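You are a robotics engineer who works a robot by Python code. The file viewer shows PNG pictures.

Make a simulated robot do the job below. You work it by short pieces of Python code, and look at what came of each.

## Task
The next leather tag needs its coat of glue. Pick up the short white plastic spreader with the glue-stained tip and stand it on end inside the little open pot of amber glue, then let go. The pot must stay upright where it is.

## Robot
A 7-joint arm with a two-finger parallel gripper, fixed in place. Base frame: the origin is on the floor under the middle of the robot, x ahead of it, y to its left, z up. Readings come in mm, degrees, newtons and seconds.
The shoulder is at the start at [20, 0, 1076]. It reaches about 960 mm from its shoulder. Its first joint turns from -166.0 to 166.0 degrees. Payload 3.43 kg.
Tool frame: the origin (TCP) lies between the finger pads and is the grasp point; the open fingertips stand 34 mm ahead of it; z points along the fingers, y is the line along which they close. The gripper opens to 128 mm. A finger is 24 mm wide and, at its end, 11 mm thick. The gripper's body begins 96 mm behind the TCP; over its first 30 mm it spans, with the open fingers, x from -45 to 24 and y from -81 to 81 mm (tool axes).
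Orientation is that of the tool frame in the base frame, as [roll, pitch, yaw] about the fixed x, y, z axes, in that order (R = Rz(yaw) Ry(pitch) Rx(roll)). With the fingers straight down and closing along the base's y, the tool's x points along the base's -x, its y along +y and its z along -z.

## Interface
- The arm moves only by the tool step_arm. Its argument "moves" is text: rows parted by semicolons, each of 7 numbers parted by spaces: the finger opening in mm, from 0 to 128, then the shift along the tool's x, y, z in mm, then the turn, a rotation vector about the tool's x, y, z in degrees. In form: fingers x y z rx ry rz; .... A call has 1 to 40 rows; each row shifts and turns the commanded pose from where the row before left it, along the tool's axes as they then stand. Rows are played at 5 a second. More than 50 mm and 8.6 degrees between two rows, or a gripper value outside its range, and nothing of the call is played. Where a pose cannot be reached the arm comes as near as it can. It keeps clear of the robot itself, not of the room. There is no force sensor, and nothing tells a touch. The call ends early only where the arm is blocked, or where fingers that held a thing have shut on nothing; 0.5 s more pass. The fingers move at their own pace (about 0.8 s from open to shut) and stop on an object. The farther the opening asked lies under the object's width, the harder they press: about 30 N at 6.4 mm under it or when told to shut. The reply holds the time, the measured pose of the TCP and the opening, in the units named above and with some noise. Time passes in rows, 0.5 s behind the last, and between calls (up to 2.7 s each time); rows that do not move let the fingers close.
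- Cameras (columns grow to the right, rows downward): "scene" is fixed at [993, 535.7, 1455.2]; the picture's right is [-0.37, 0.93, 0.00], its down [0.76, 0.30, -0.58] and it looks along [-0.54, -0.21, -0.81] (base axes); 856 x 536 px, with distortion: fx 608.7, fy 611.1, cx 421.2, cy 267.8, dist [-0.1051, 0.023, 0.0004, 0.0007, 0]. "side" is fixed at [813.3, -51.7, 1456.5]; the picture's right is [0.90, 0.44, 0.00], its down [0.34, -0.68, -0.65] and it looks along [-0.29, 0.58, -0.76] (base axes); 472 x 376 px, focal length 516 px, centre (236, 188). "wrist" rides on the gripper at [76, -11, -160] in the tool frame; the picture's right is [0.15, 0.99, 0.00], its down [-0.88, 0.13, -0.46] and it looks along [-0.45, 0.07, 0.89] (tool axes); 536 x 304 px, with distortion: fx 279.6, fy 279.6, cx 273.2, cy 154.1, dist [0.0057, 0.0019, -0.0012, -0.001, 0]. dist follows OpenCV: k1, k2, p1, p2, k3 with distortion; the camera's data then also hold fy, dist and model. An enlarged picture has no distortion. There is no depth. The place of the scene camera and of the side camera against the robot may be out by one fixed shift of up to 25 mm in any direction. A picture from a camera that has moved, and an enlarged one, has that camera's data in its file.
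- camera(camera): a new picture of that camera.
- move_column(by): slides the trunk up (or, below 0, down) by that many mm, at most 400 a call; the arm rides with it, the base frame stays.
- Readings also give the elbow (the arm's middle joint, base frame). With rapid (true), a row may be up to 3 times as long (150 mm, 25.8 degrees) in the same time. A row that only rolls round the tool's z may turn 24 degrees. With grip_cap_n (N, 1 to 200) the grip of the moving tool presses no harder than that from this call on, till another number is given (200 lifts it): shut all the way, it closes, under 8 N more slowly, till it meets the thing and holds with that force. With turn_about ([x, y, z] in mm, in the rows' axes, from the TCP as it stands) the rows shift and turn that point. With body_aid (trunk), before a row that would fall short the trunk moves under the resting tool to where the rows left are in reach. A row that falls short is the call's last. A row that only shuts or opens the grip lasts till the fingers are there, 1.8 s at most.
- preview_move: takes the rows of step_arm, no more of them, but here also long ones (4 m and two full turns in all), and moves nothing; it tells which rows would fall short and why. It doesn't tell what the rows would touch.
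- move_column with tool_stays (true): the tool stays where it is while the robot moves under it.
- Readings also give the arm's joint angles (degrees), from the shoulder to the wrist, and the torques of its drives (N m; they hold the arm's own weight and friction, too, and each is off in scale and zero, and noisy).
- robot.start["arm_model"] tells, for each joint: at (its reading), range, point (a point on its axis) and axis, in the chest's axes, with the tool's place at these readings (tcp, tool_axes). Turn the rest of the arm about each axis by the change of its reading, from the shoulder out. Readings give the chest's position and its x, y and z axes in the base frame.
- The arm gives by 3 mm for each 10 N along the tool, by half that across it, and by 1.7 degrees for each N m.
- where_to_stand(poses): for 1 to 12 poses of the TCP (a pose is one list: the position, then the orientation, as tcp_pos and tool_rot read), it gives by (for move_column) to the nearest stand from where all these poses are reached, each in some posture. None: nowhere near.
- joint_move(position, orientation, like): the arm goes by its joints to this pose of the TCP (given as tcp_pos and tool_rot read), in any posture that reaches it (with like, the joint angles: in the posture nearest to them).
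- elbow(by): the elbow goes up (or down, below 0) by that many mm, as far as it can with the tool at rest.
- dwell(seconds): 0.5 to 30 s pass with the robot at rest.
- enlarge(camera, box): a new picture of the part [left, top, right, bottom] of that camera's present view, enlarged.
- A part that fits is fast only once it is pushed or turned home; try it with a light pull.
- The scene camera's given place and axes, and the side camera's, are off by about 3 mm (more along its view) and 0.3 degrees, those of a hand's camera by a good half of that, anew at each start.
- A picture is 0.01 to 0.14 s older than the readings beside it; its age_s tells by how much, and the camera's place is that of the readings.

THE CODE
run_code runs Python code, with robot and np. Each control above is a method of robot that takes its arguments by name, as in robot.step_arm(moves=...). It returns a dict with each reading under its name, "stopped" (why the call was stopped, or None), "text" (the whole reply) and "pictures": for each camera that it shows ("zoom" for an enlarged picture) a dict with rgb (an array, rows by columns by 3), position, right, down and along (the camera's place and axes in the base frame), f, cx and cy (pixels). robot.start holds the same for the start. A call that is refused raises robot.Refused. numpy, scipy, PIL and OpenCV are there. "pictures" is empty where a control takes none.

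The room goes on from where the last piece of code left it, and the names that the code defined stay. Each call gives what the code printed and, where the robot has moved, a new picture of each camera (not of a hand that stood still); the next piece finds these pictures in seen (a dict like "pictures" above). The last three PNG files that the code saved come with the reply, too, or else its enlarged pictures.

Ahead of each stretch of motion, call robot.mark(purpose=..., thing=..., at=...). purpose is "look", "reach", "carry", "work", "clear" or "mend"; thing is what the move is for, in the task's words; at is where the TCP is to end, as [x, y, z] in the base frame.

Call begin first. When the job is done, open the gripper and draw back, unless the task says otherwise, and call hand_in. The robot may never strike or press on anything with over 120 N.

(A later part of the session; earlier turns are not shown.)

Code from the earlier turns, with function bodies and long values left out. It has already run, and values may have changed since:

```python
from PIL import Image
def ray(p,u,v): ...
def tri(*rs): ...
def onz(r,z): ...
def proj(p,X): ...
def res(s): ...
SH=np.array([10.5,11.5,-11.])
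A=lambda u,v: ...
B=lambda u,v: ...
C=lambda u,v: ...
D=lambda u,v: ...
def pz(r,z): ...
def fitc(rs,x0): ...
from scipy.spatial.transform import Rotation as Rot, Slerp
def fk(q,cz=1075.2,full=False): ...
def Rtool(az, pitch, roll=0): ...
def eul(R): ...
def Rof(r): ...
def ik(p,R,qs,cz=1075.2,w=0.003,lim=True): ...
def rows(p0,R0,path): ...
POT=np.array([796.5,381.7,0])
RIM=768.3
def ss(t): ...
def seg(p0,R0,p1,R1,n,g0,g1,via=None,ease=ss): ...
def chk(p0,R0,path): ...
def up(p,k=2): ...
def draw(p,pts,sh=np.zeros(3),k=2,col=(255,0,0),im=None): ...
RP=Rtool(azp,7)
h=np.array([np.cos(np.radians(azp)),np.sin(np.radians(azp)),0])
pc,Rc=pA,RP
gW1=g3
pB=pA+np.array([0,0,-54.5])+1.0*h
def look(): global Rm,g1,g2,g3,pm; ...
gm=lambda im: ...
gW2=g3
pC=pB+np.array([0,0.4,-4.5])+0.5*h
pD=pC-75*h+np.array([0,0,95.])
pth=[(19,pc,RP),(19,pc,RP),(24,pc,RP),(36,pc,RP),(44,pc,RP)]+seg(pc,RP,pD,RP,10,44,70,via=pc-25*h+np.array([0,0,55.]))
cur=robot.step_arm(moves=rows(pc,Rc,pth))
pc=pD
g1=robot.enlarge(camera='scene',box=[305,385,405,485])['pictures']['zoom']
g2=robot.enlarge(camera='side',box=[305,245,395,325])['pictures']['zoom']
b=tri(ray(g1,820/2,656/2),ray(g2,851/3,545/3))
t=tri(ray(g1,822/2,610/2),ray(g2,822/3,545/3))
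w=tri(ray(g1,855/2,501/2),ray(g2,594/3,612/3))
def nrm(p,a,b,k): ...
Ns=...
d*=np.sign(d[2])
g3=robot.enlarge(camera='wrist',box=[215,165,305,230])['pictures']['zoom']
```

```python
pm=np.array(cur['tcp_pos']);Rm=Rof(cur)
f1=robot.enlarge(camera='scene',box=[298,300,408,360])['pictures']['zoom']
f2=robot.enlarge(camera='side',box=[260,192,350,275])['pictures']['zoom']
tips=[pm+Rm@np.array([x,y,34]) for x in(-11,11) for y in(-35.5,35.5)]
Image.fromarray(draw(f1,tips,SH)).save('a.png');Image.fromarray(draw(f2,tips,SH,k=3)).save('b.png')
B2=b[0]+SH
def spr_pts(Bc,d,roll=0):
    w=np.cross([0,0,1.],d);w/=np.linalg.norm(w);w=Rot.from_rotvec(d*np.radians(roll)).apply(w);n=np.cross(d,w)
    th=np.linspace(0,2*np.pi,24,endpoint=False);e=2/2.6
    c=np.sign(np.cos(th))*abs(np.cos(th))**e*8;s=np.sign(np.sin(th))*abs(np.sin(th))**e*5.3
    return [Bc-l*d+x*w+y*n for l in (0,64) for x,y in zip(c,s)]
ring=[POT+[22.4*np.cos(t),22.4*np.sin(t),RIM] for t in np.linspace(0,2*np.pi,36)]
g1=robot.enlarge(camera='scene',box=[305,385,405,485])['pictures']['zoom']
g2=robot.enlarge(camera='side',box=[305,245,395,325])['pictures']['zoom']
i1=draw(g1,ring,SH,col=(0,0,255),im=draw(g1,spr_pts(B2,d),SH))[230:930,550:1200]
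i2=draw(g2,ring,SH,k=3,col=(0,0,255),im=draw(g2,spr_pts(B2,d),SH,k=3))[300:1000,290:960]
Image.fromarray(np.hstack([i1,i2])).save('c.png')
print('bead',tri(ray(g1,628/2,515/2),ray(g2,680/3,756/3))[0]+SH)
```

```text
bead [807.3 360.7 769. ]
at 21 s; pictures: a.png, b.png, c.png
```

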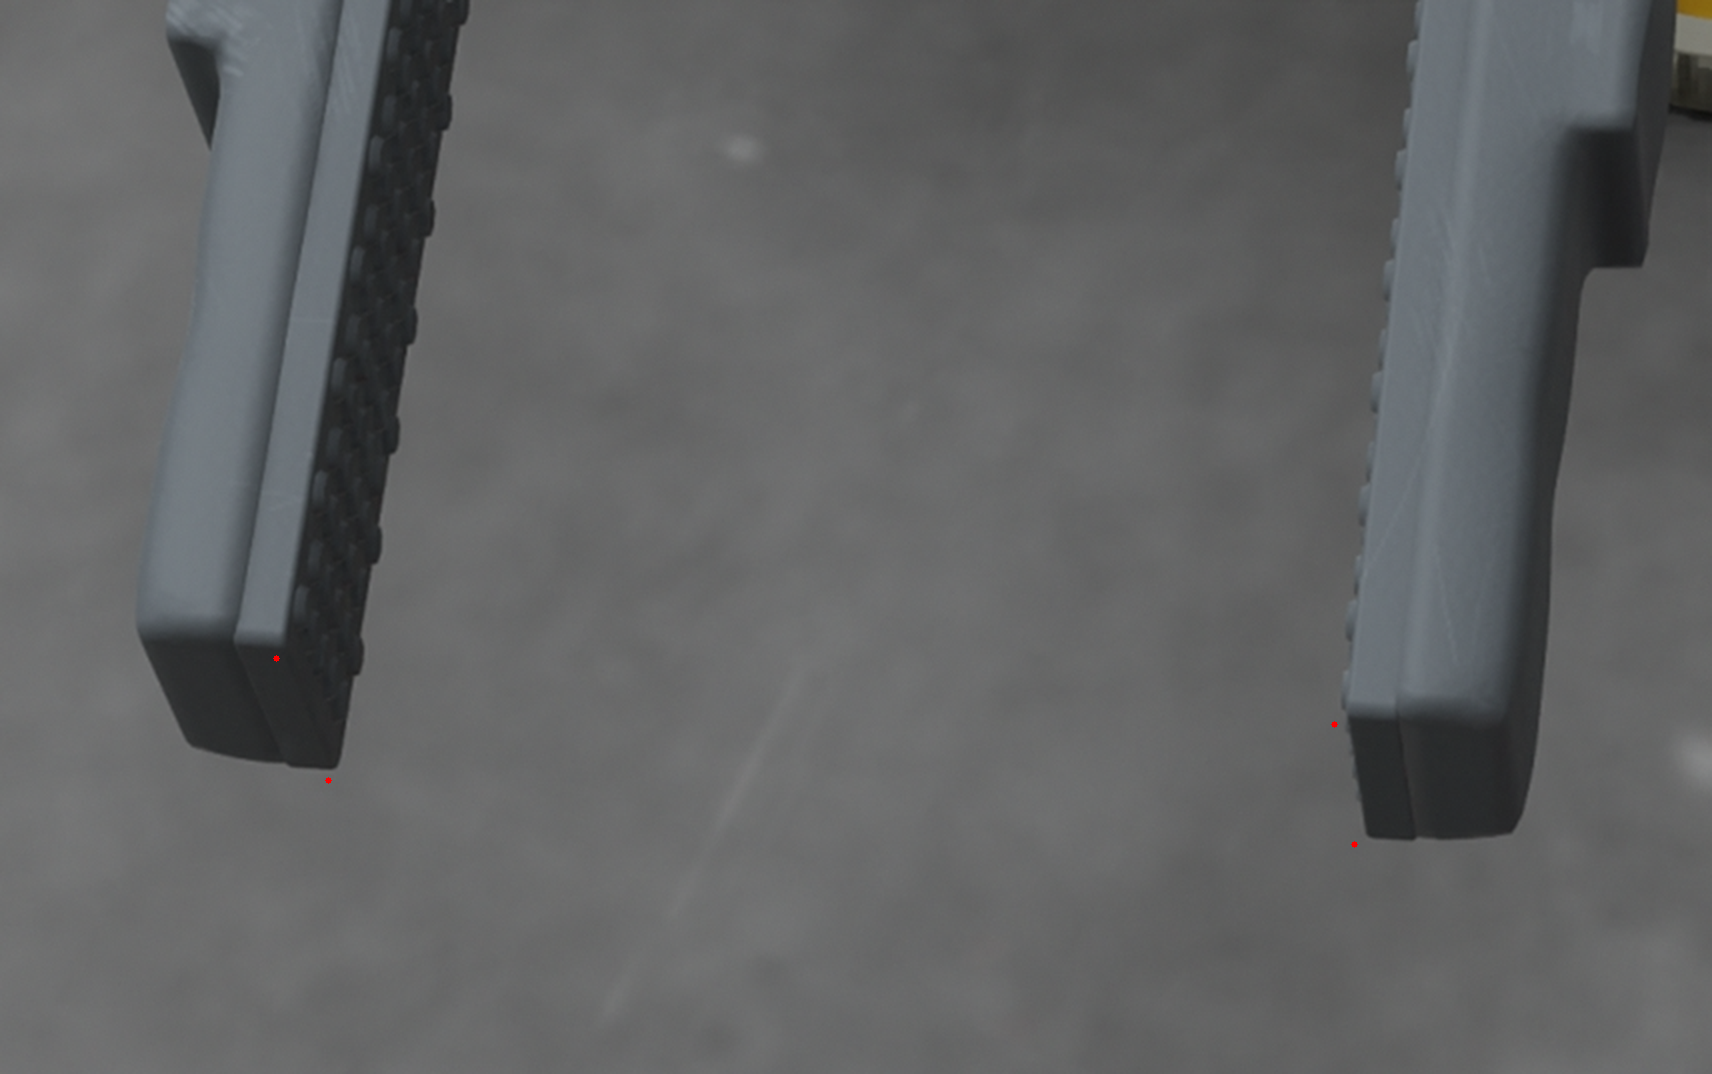

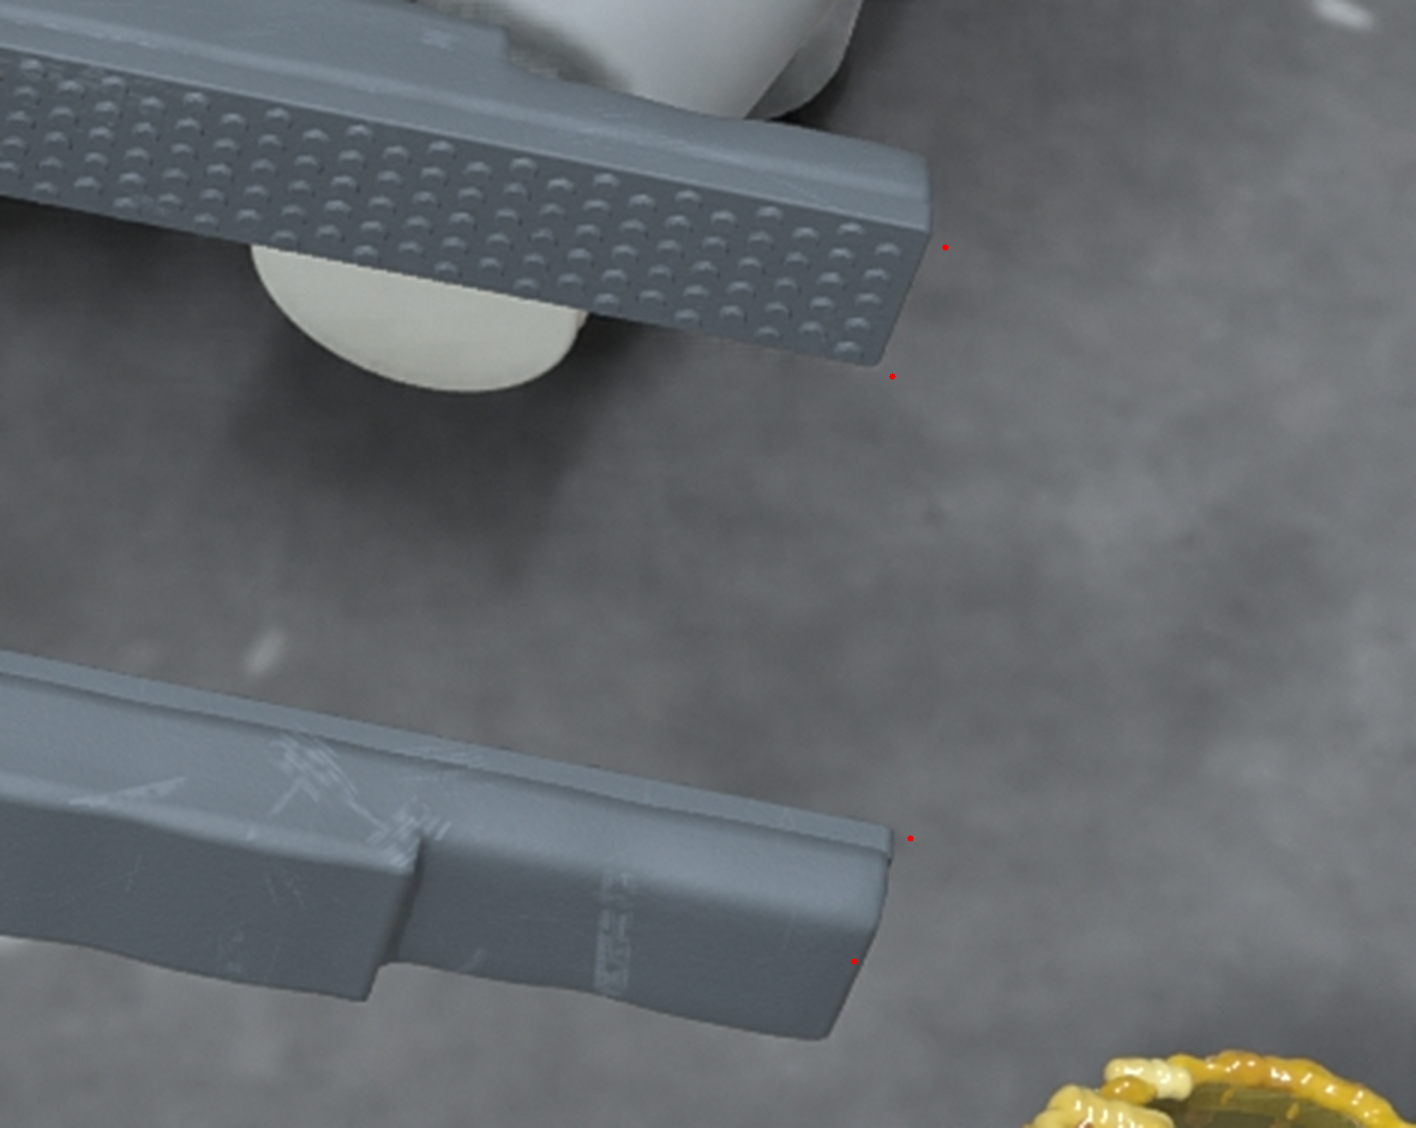

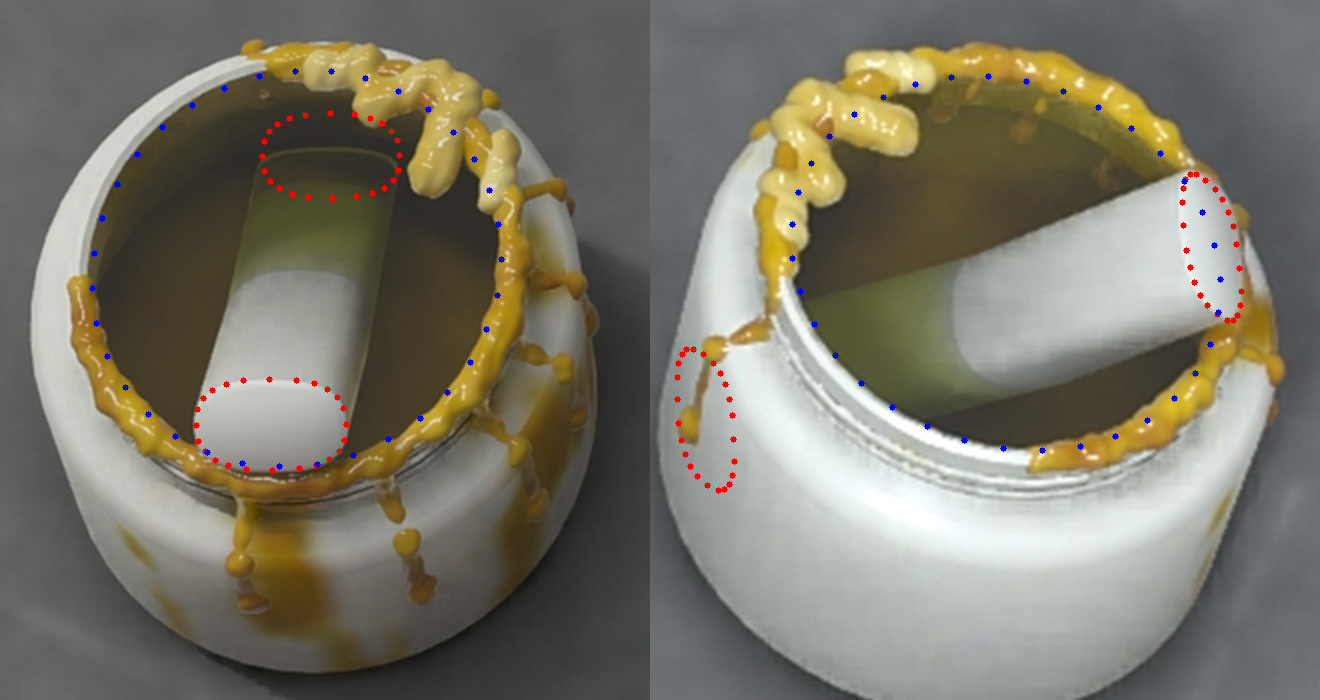

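```python
cs=[tri(ray(f1,286/2,640/2),ray(f2,893/3,828/3)),tri(ray(f1,1349/2,713/2),ray(f2,931/3,233/3)),tri(ray(f1,1367/2,838/2),ray(f2,879/3,367/3))]
for c in cs: print(c[0]+SH,c[1],RP.T@(c[0]+SH-pc))
PC=np.array([796.1,381.2,0])
az2=21.5;h2=np.array([np.cos(np.radians(az2)),np.sin(np.radians(az2)),0]);n2=np.array([-h2[1],h2[0],0])
R2=Rtool(az2,45);CT=np.array([-11,0,33.3])
corner=B2-2.8*h2;corner[2]=770.2
p2=corner-R2@CT
qm=np.array(cur['joint angles'])
p2pre=p2+np.array([0,0,10.])
path3=seg(pc,RP,p2pre,R2,13,70,28,via=p2pre+np.array([-15,-5,50.]))
print(chk(pc,RP,path3))
q=qm.copy()
for g,p,R in path3+[(28,p2,R2)]:
    q,e=ik(p,R,q);print(p,p+R@CT,q,round(e,1))
d2=np.sin(np.radians(46.3))*h2+np.array([0,0,np.cos(np.radians(46.3))])
bT2=R2.T@(B2-p2);tT2=R2.T@(B2-68.5*d2-p2)
def swing(bT2,tT2,R2,pitch_end,Bend,N=14):
    out=[];B0=p2+R2@bT2;B1=B0+np.array([0,0,10])+3*h2;Bb=Bend-9*h2+np.array([0,0,1])
    sl=Slerp([0,1],Rot.from_matrix([R2,Rtool(az2,pitch_end)]))
    for i in range(1,N+1):
        s=ss(i/N);Bs=(1-s)**3*B0+3*s*(1-s)**2*B1+3*s*s*(1-s)*Bb+s**3*Bend
        R=sl(s).as_matrix();out.append((0,Bs-R@bT2,R))
    return out
path4=swing(bT2,tT2,R2,5,PC+15*h2+[0,0,801])
for g,p,R in path4:
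    q,e=ik(p,R,q);Bs=p+R@bT2;T=p+R@tT2;dd=(Bs-T)/68.5;X=T+dd*(RIM-T[2])/dd[2]
    print('butt',round((Bs-PC)@h2,1),round(Bs[2],1),'tip',round((T-PC)@h2,1),round(T[2],1),'rim edge',round((X-PC)@h2+5.5/dd[2],1),'corner z',(p+R@CT)[2].round(1),q,round(e,1))
print(robot.preview_move(moves=rows(pc,RP,path3+[(28,p2,R2)]+path4))['text'])
```

```text
[756.3 332.8 892.6] [0.2, 0.2] [11.8 35.1 32.9]
[735.1 401.1 892.5] [0.4, 0.4] [ 11.6 -36.4  32.6]
[732.7 400.2 870.1] [0.3, 0.3] [-10.9 -36.3  32.8]
[np.float64(13.689263699388853), np.float64(4.405418249859499)]
[715.8 357.1 884.1] [746.  366.3 868.8] [-17.   65.6  20.9  87.8  12.9 -58.1 155.1] 0.0
[722.2 358.9 881.8] [751.8 368.1 865.5] [-17.   65.5  21.   86.4  13.8 -55.  154.2] 0.0
[731.4 361.6 878.1] [760.2 370.7 860.4] [-17.   65.5  20.9  84.   15.4 -50.1 152.7] 0.0
[742.2 364.8 873. ] [769.9 373.7 853.5] [-17.2  65.6  20.5  80.9  17.9 -44.  150.5] 0.0
[753.6 368.1 866.6] [779.9 376.7 845.1] [-17.9  66.   19.5  76.9  21.7 -37.  147.4] 0.0
[764.5 371.3 859. ] [789.2 379.6 835.5] [-19.3  66.6  17.3  72.2  27.4 -29.3 143.4] 0.0
[774.3 374.2 850.6] [797.1 382.1 825.1] [-22.   67.4  12.6  66.9  35.9 -20.9 138.6] 0.0
[782.5 376.6 841.6] [803.4 384.1 814.5] [-27.4  68.7   2.   61.1  48.  -10.8 135. ] 0.0
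[788.8 378.6 832.7] [807.8 385.5 804.1] [-22.   71.6  13.1  55.1  84.6 -12.1  88.5] 0.0
[793.3 380.  824.6] [810.6 386.5 794.8] [-17.   76.   26.8  49.   98.  -18.8  62.7] 0.0
[796.2 380.9 817.8] [812.1 387.  787.2] [-15.6  79.5  34.1  43.4 104.2 -23.6  49.3] 0.0
[797.8 381.4 813.2] [812.8 387.3 782.1] [-15.5  81.9  38.1  39.2 107.5 -26.8  41.9] 0.0
[798.3 381.6 811.5] [813.  387.4 780.2] [-15.6  82.8  39.4  37.6 108.6 -28.   39.3] 0.0
[798.3 381.6 801.5] [813.  387.4 770.2] [-15.9  83.9  39.2  36.6 108.4 -27.5  39.3] 0.0
butt 20.9 775.7 tip -28.1 727.9 rim edge 21.1 corner z 770.6 [-15.8  83.4  38.1  37.8 107.5 -26.4  41.3] 0.0
butt 21.1 777.0 tip -26.6 727.8 rim edge 20.3 corner z 771.8 [-15.9  81.9  34.8  41.  104.7 -23.4  47.4] 0.0
butt 21.1 779.1 tip -24.4 727.8 rim edge 18.8 corner z 773.8 [-16.8  79.6  28.8  45.3  99.  -18.7  58.7] 0.0
butt 20.5 781.8 tip -22.0 728.1 rim edge 16.8 corner z 776.4 [-17.7  77.6  23.9  49.9  82.5 -15.2  79.6] 0.0
butt 19.3 785.2 tip -19.6 728.8 rim edge 14.3 corner z 779.6 [-13.7  78.4  31.7  54.4  56.  -19.3  98.6] 0.0
butt 17.6 788.7 tip -17.3 729.7 rim edge 11.9 corner z 783.1 [ -9.9  80.1  38.5  58.3  37.7 -24.6 109.5] 0.0
butt 15.6 792.3 tip -14.7 730.9 rim edge 9.9 corner z 786.5 [ -7.2  82.   42.9  61.4  24.4 -29.6 116.9] 0.0
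butt 13.9 795.4 tip -11.8 732.0 rim edge 8.9 corner z 789.6 [ -5.3  84.   45.6  63.6  14.1 -34.2 122.7] 0.0
butt 12.8 798.0 tip -8.3 732.8 rim edge 8.9 corner z 792.1 [ -4.2  86.   47.1  64.6   5.8 -38.2 127.2] 0.0
butt 12.4 799.7 tip -4.4 733.3 rim edge 10.1 corner z 793.9 [ -3.8  88.   47.8  64.6  -0.8 -41.6 131. ] 0.0
butt 12.9 800.7 tip -0.2 733.4 rim edge 12.2 corner z 794.9 [ -3.7  89.8  48.1  63.9  -6.  -44.2 134. ] 0.0
butt 13.7 801.0 tip 3.6 733.3 rim edge 14.4 corner z 795.3 [ -4.   91.3  48.1  62.8  -9.7 -46.1 136.3] 0.0
butt 14.6 801.0 tip 6.4 733.0 rim edge 16.2 corner z 795.3 [ -4.3  92.4  48.1  61.7 -12.1 -47.2 137.8] 0.0
butt 15.0 801.0 tip 7.5 732.9 rim edge 16.9 corner z 795.3 [ -4.4  92.7  48.1  61.3 -12.9 -47.6 138.4] 0.0
every row is in reach
at 21 s; pictures: scene, wrist, side
```

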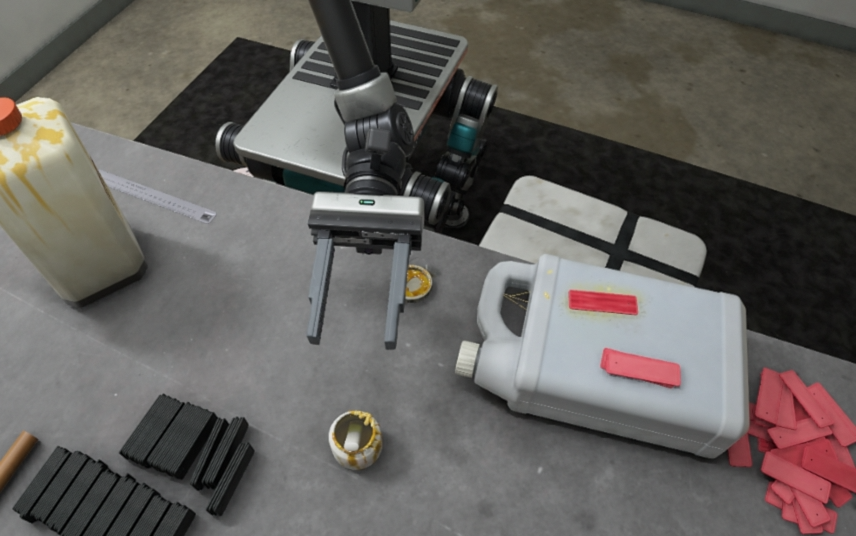

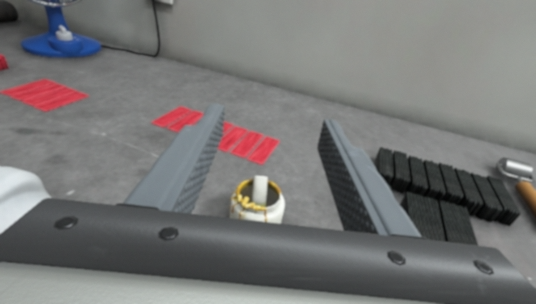

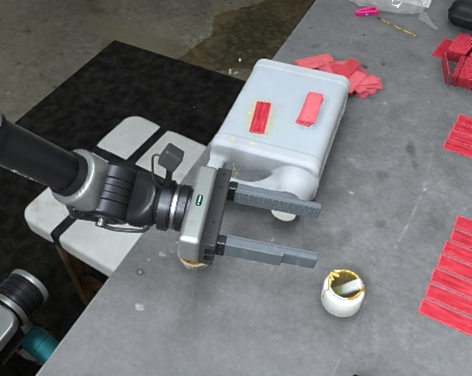

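```python
CT=np.array([-11,0,33.0]);p2=corner-R2@CT;p2pre=p2+np.array([0,0,10.])
N=20
base=seg(pc,RP,p2pre,R2,N,70,28,via=p2pre+np.array([-15,-5,50.]))
path3=[(g,p,Rot.from_euler('z',-4*np.sin(np.pi*ss((i+1)/N)),degrees=True).as_matrix()@R) for i,(g,p,R) in enumerate(base)]
q=qm.copy();mx=0
for g,p,R in path3:
    qn,e=ik(p,R,q);mx=max(mx,abs(qn-q).max());q=qn
print(q,mx)
pv=robot.preview_move(moves=rows(pc,RP,path3+[(28,p2,R2)]+path4))['text'];print(pv)
if pv.startswith('every') and mx<22:
    robot.mark(purpose='mend',thing='white plastic spreader that slid to a slant in the glue pot',at=[float(v) for v in p2])
    cur=robot.step_arm(moves=rows(pc,RP,path3));print(cur['text'],cur['stopped']);print(p2pre,eul(R2))
    pc,Rc=p2pre,R2
    g1=robot.enlarge(camera='scene',box=[305,385,405,485])['pictures']['zoom']
    g2=robot.enlarge(camera='side',box=[305,245,395,325])['pictures']['zoom']
    g3=robot.enlarge(camera='wrist',box=[215,100,335,190])['pictures']['zoom']
    tips=[pc+Rc@np.array([x,y,33]) for x in(-11,11.5) for y in(-14.7,14.7)]
    Image.fromarray(draw(g1,tips,SH)).save('a.png');Image.fromarray(draw(g2,tips,SH,k=3)).save('b.png');Image.fromarray(draw(g3,tips)).save('c.png')
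```

```text
[-15.6  82.8  39.4  37.4 108.7 -28.   39.2] 20.375935324692364
every row is in reach
time: 25.0
tcp_pos: [799.8, 381.3, 813.5]
tool_rot: [-179.9, -45.2, 21.5]
grip_width: 27.3
joint angles: [-17.1, 81.7, 33.3, 37.5, 116.0, -25.9, 37.5]
joint torques: [1.55, -25.11, 3.89, -5.46, -0.52, 1.53, 0.2]
elbow: [362.5, 122.8, 1097.4]
joints allow a turn about the tool's z of: [150.0, -210.0]
trunk travel left (down, up): [-140.0, 185.0]
chest position: [0.1, -0.1, 1074.9]
chest axes: [[1.0, 0.0, 0.0], [0.0, 1.0, 0.0], [0.0, 0.0, 1.0]] None
[798.5 381.7 811.3] [180.  -45.   21.5]
at 25 s; pictures: scene, wrist, side, a.png, b.png, c.png
```

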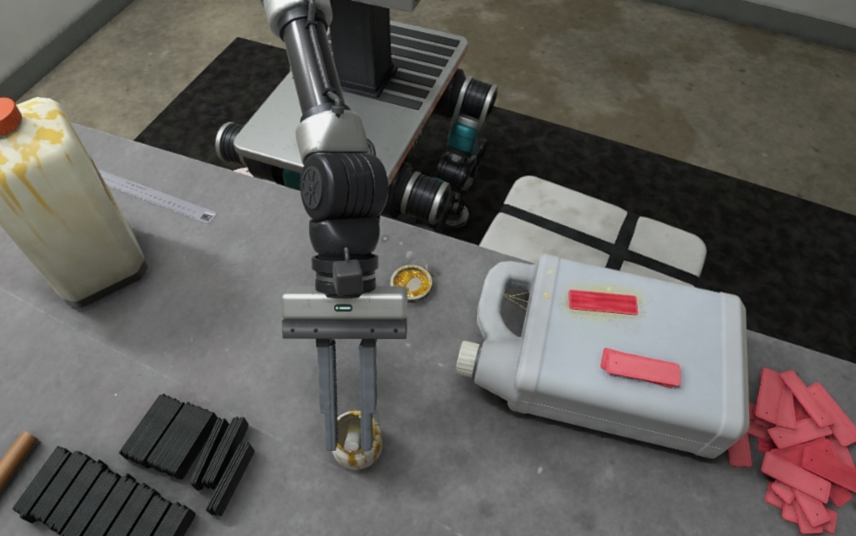

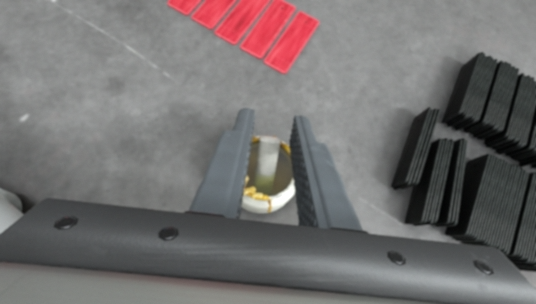

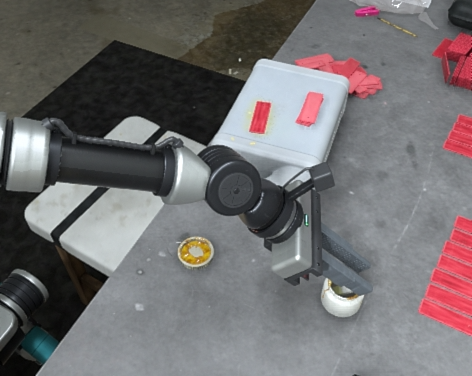

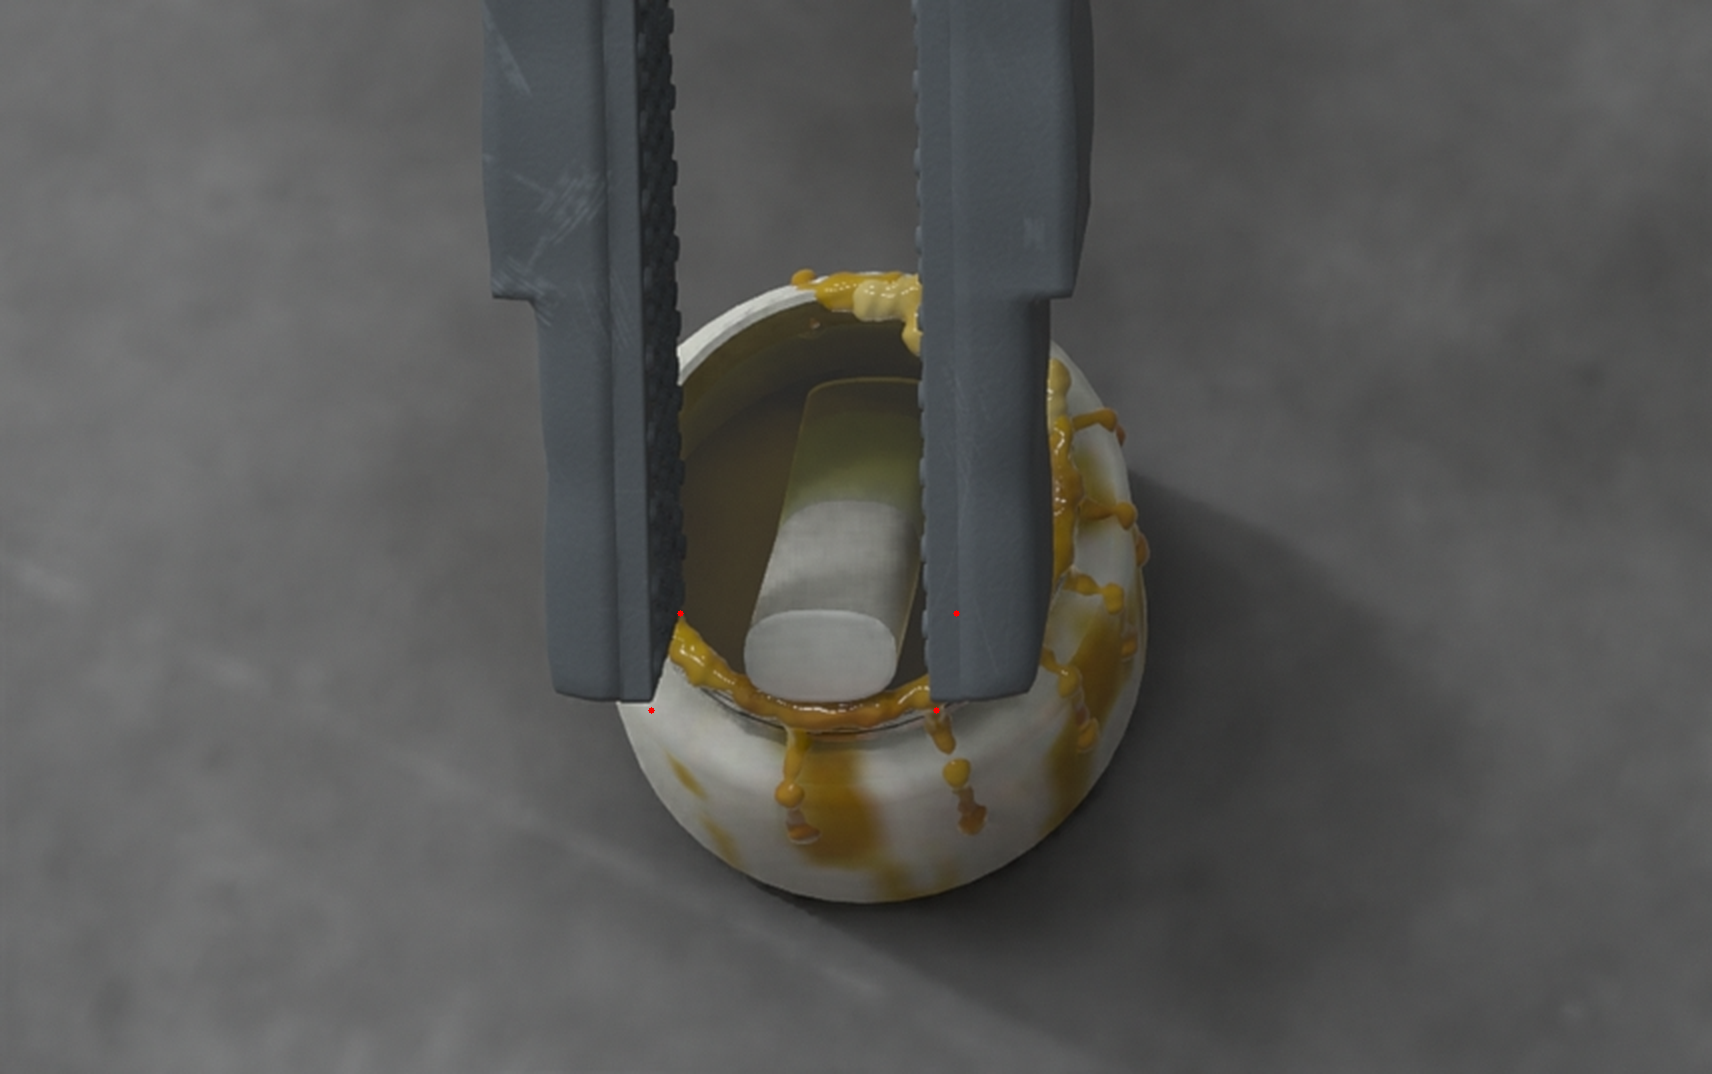

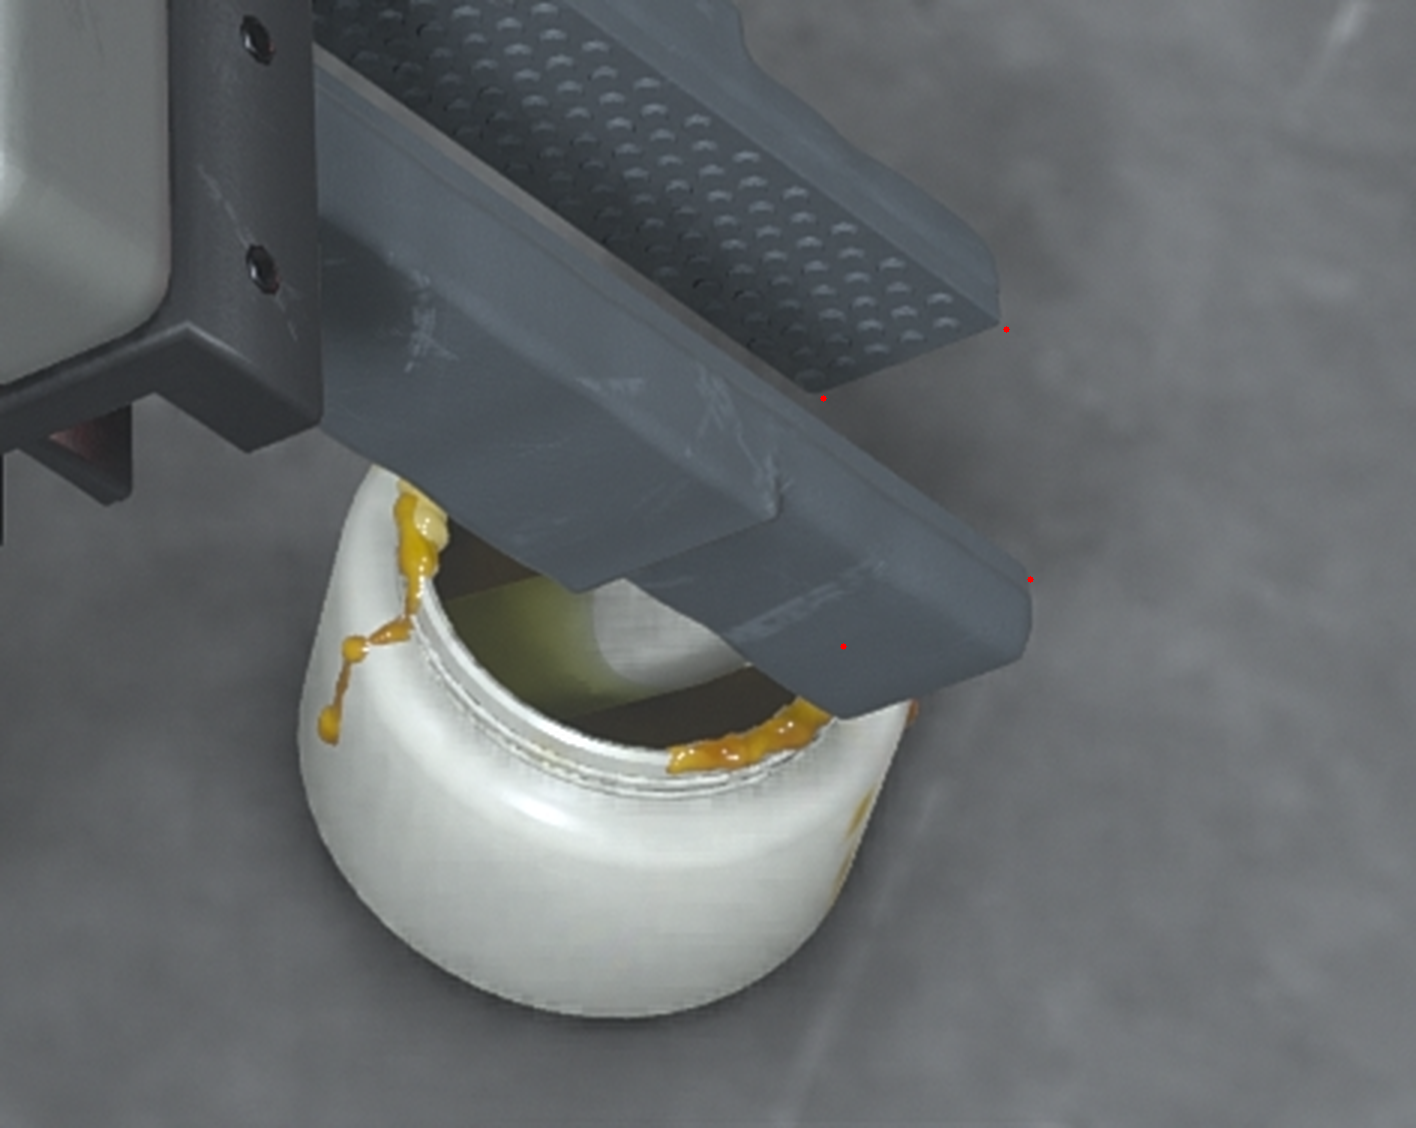

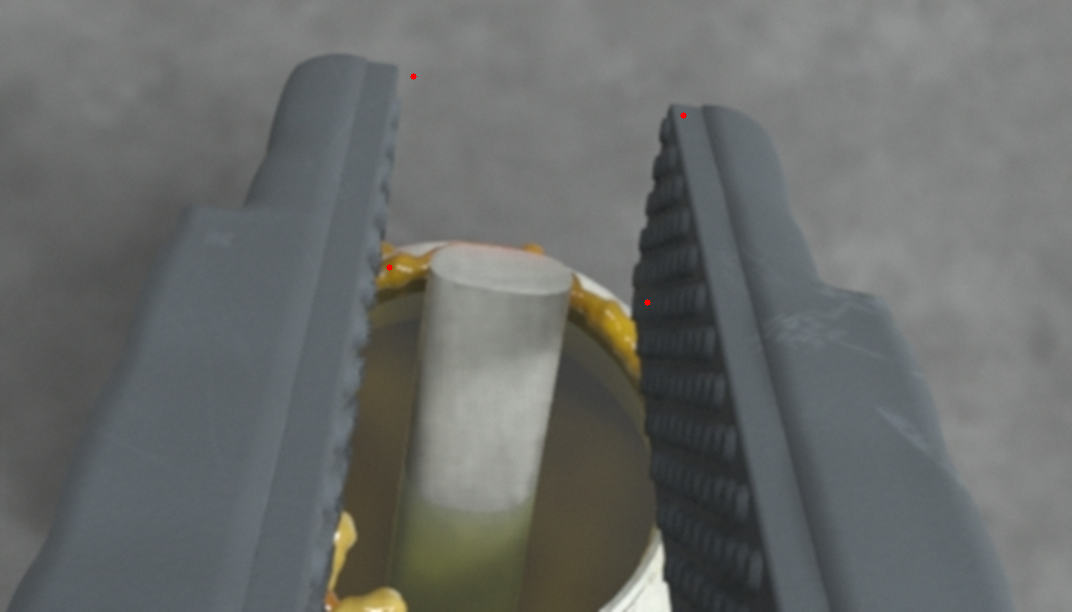

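```python
c=tri(ray(g1,932/2,701/2),ray(g2,1001/3,323/3));print(c[0]+SH,c[1],pc+Rc@np.array([11.5,-14.4,33]))
off=c[0]+SH-(pc+Rc@np.array([11.5,-14.4,33]));print(off)
cn=pc+Rc@CT+off;print('corner',cn,(cn-B2)@h2,(cn-B2)@n2)
# lower corner on the pad plane, from the side camera
o,dd=ray(g2,817/3,396/3);o=o+SH;X=o+dd*((c[0]+SH-o)@n2)/(dd@n2);print(X,(X-B2)@h2)
```

```text
[821.9 406.4 797.3] [0.1, 0.1] [822.5 406.6 796.1]
[-0.6 -0.2  1.2]
corner [812.4 387.2 781.4] -3.4512498173732733 0.03855849531339142
[807.  400.5 780.9] -3.5811783613466908
at 25 s; pictures: none, as the robot has not moved
```

```python
p2=pc+np.array([0,0,-10.8])+0.5*h2
pth=seg(pc,Rc,p2,R2,4,28,23)
pth=[(23,p,R) for g,p,R in pth]+[(23,p2,R2),(0,p2,R2)]
cur=robot.step_arm(moves=rows(pc,Rc,pth),grip_cap_n=7.5);print(cur['text'],cur['stopped']);print(p2)
pc=p2
def look2():
    global g1,g2,g3
    g1=robot.enlarge(camera='scene',box=[305,385,405,485])['pictures']['zoom']
    g2=robot.enlarge(camera='side',box=[305,245,395,325])['pictures']['zoom']
    g3=robot.enlarge(camera='wrist',box=[200,100,350,230])['pictures']['zoom']
    Image.fromarray(up(g1)).save('a.png');Image.fromarray(up(g2,3)).save('b.png');Image.fromarray(up(g3,3)).save('c.png')
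look2()
```

```text
time: 27.1
tcp_pos: [800.3, 381.2, 801.7]
tool_rot: [-179.9, -45.2, 21.5]
grip_width: 15.5
joint angles: [-17.4, 83.2, 33.5, 35.9, 115.9, -25.7, 37.0]
joint torques: [1.73, -25.22, 3.94, -5.82, -0.45, 1.46, 0.17]
elbow: [355.8, 126.9, 1088.1]
joints allow a turn about the tool's z of: [150.0, -210.0]
trunk travel left (down, up): [-140.0, 185.0]
chest position: [0.1, -0.1, 1074.9]
chest axes: [[1.0, 0.0, 0.0], [0.0, 1.0, 0.0], [0.0, 0.0, 1.0]] None
[799.  381.9 800.5]
at 27 s; pictures: scene, wrist, side, a.png, b.png, c.png
```

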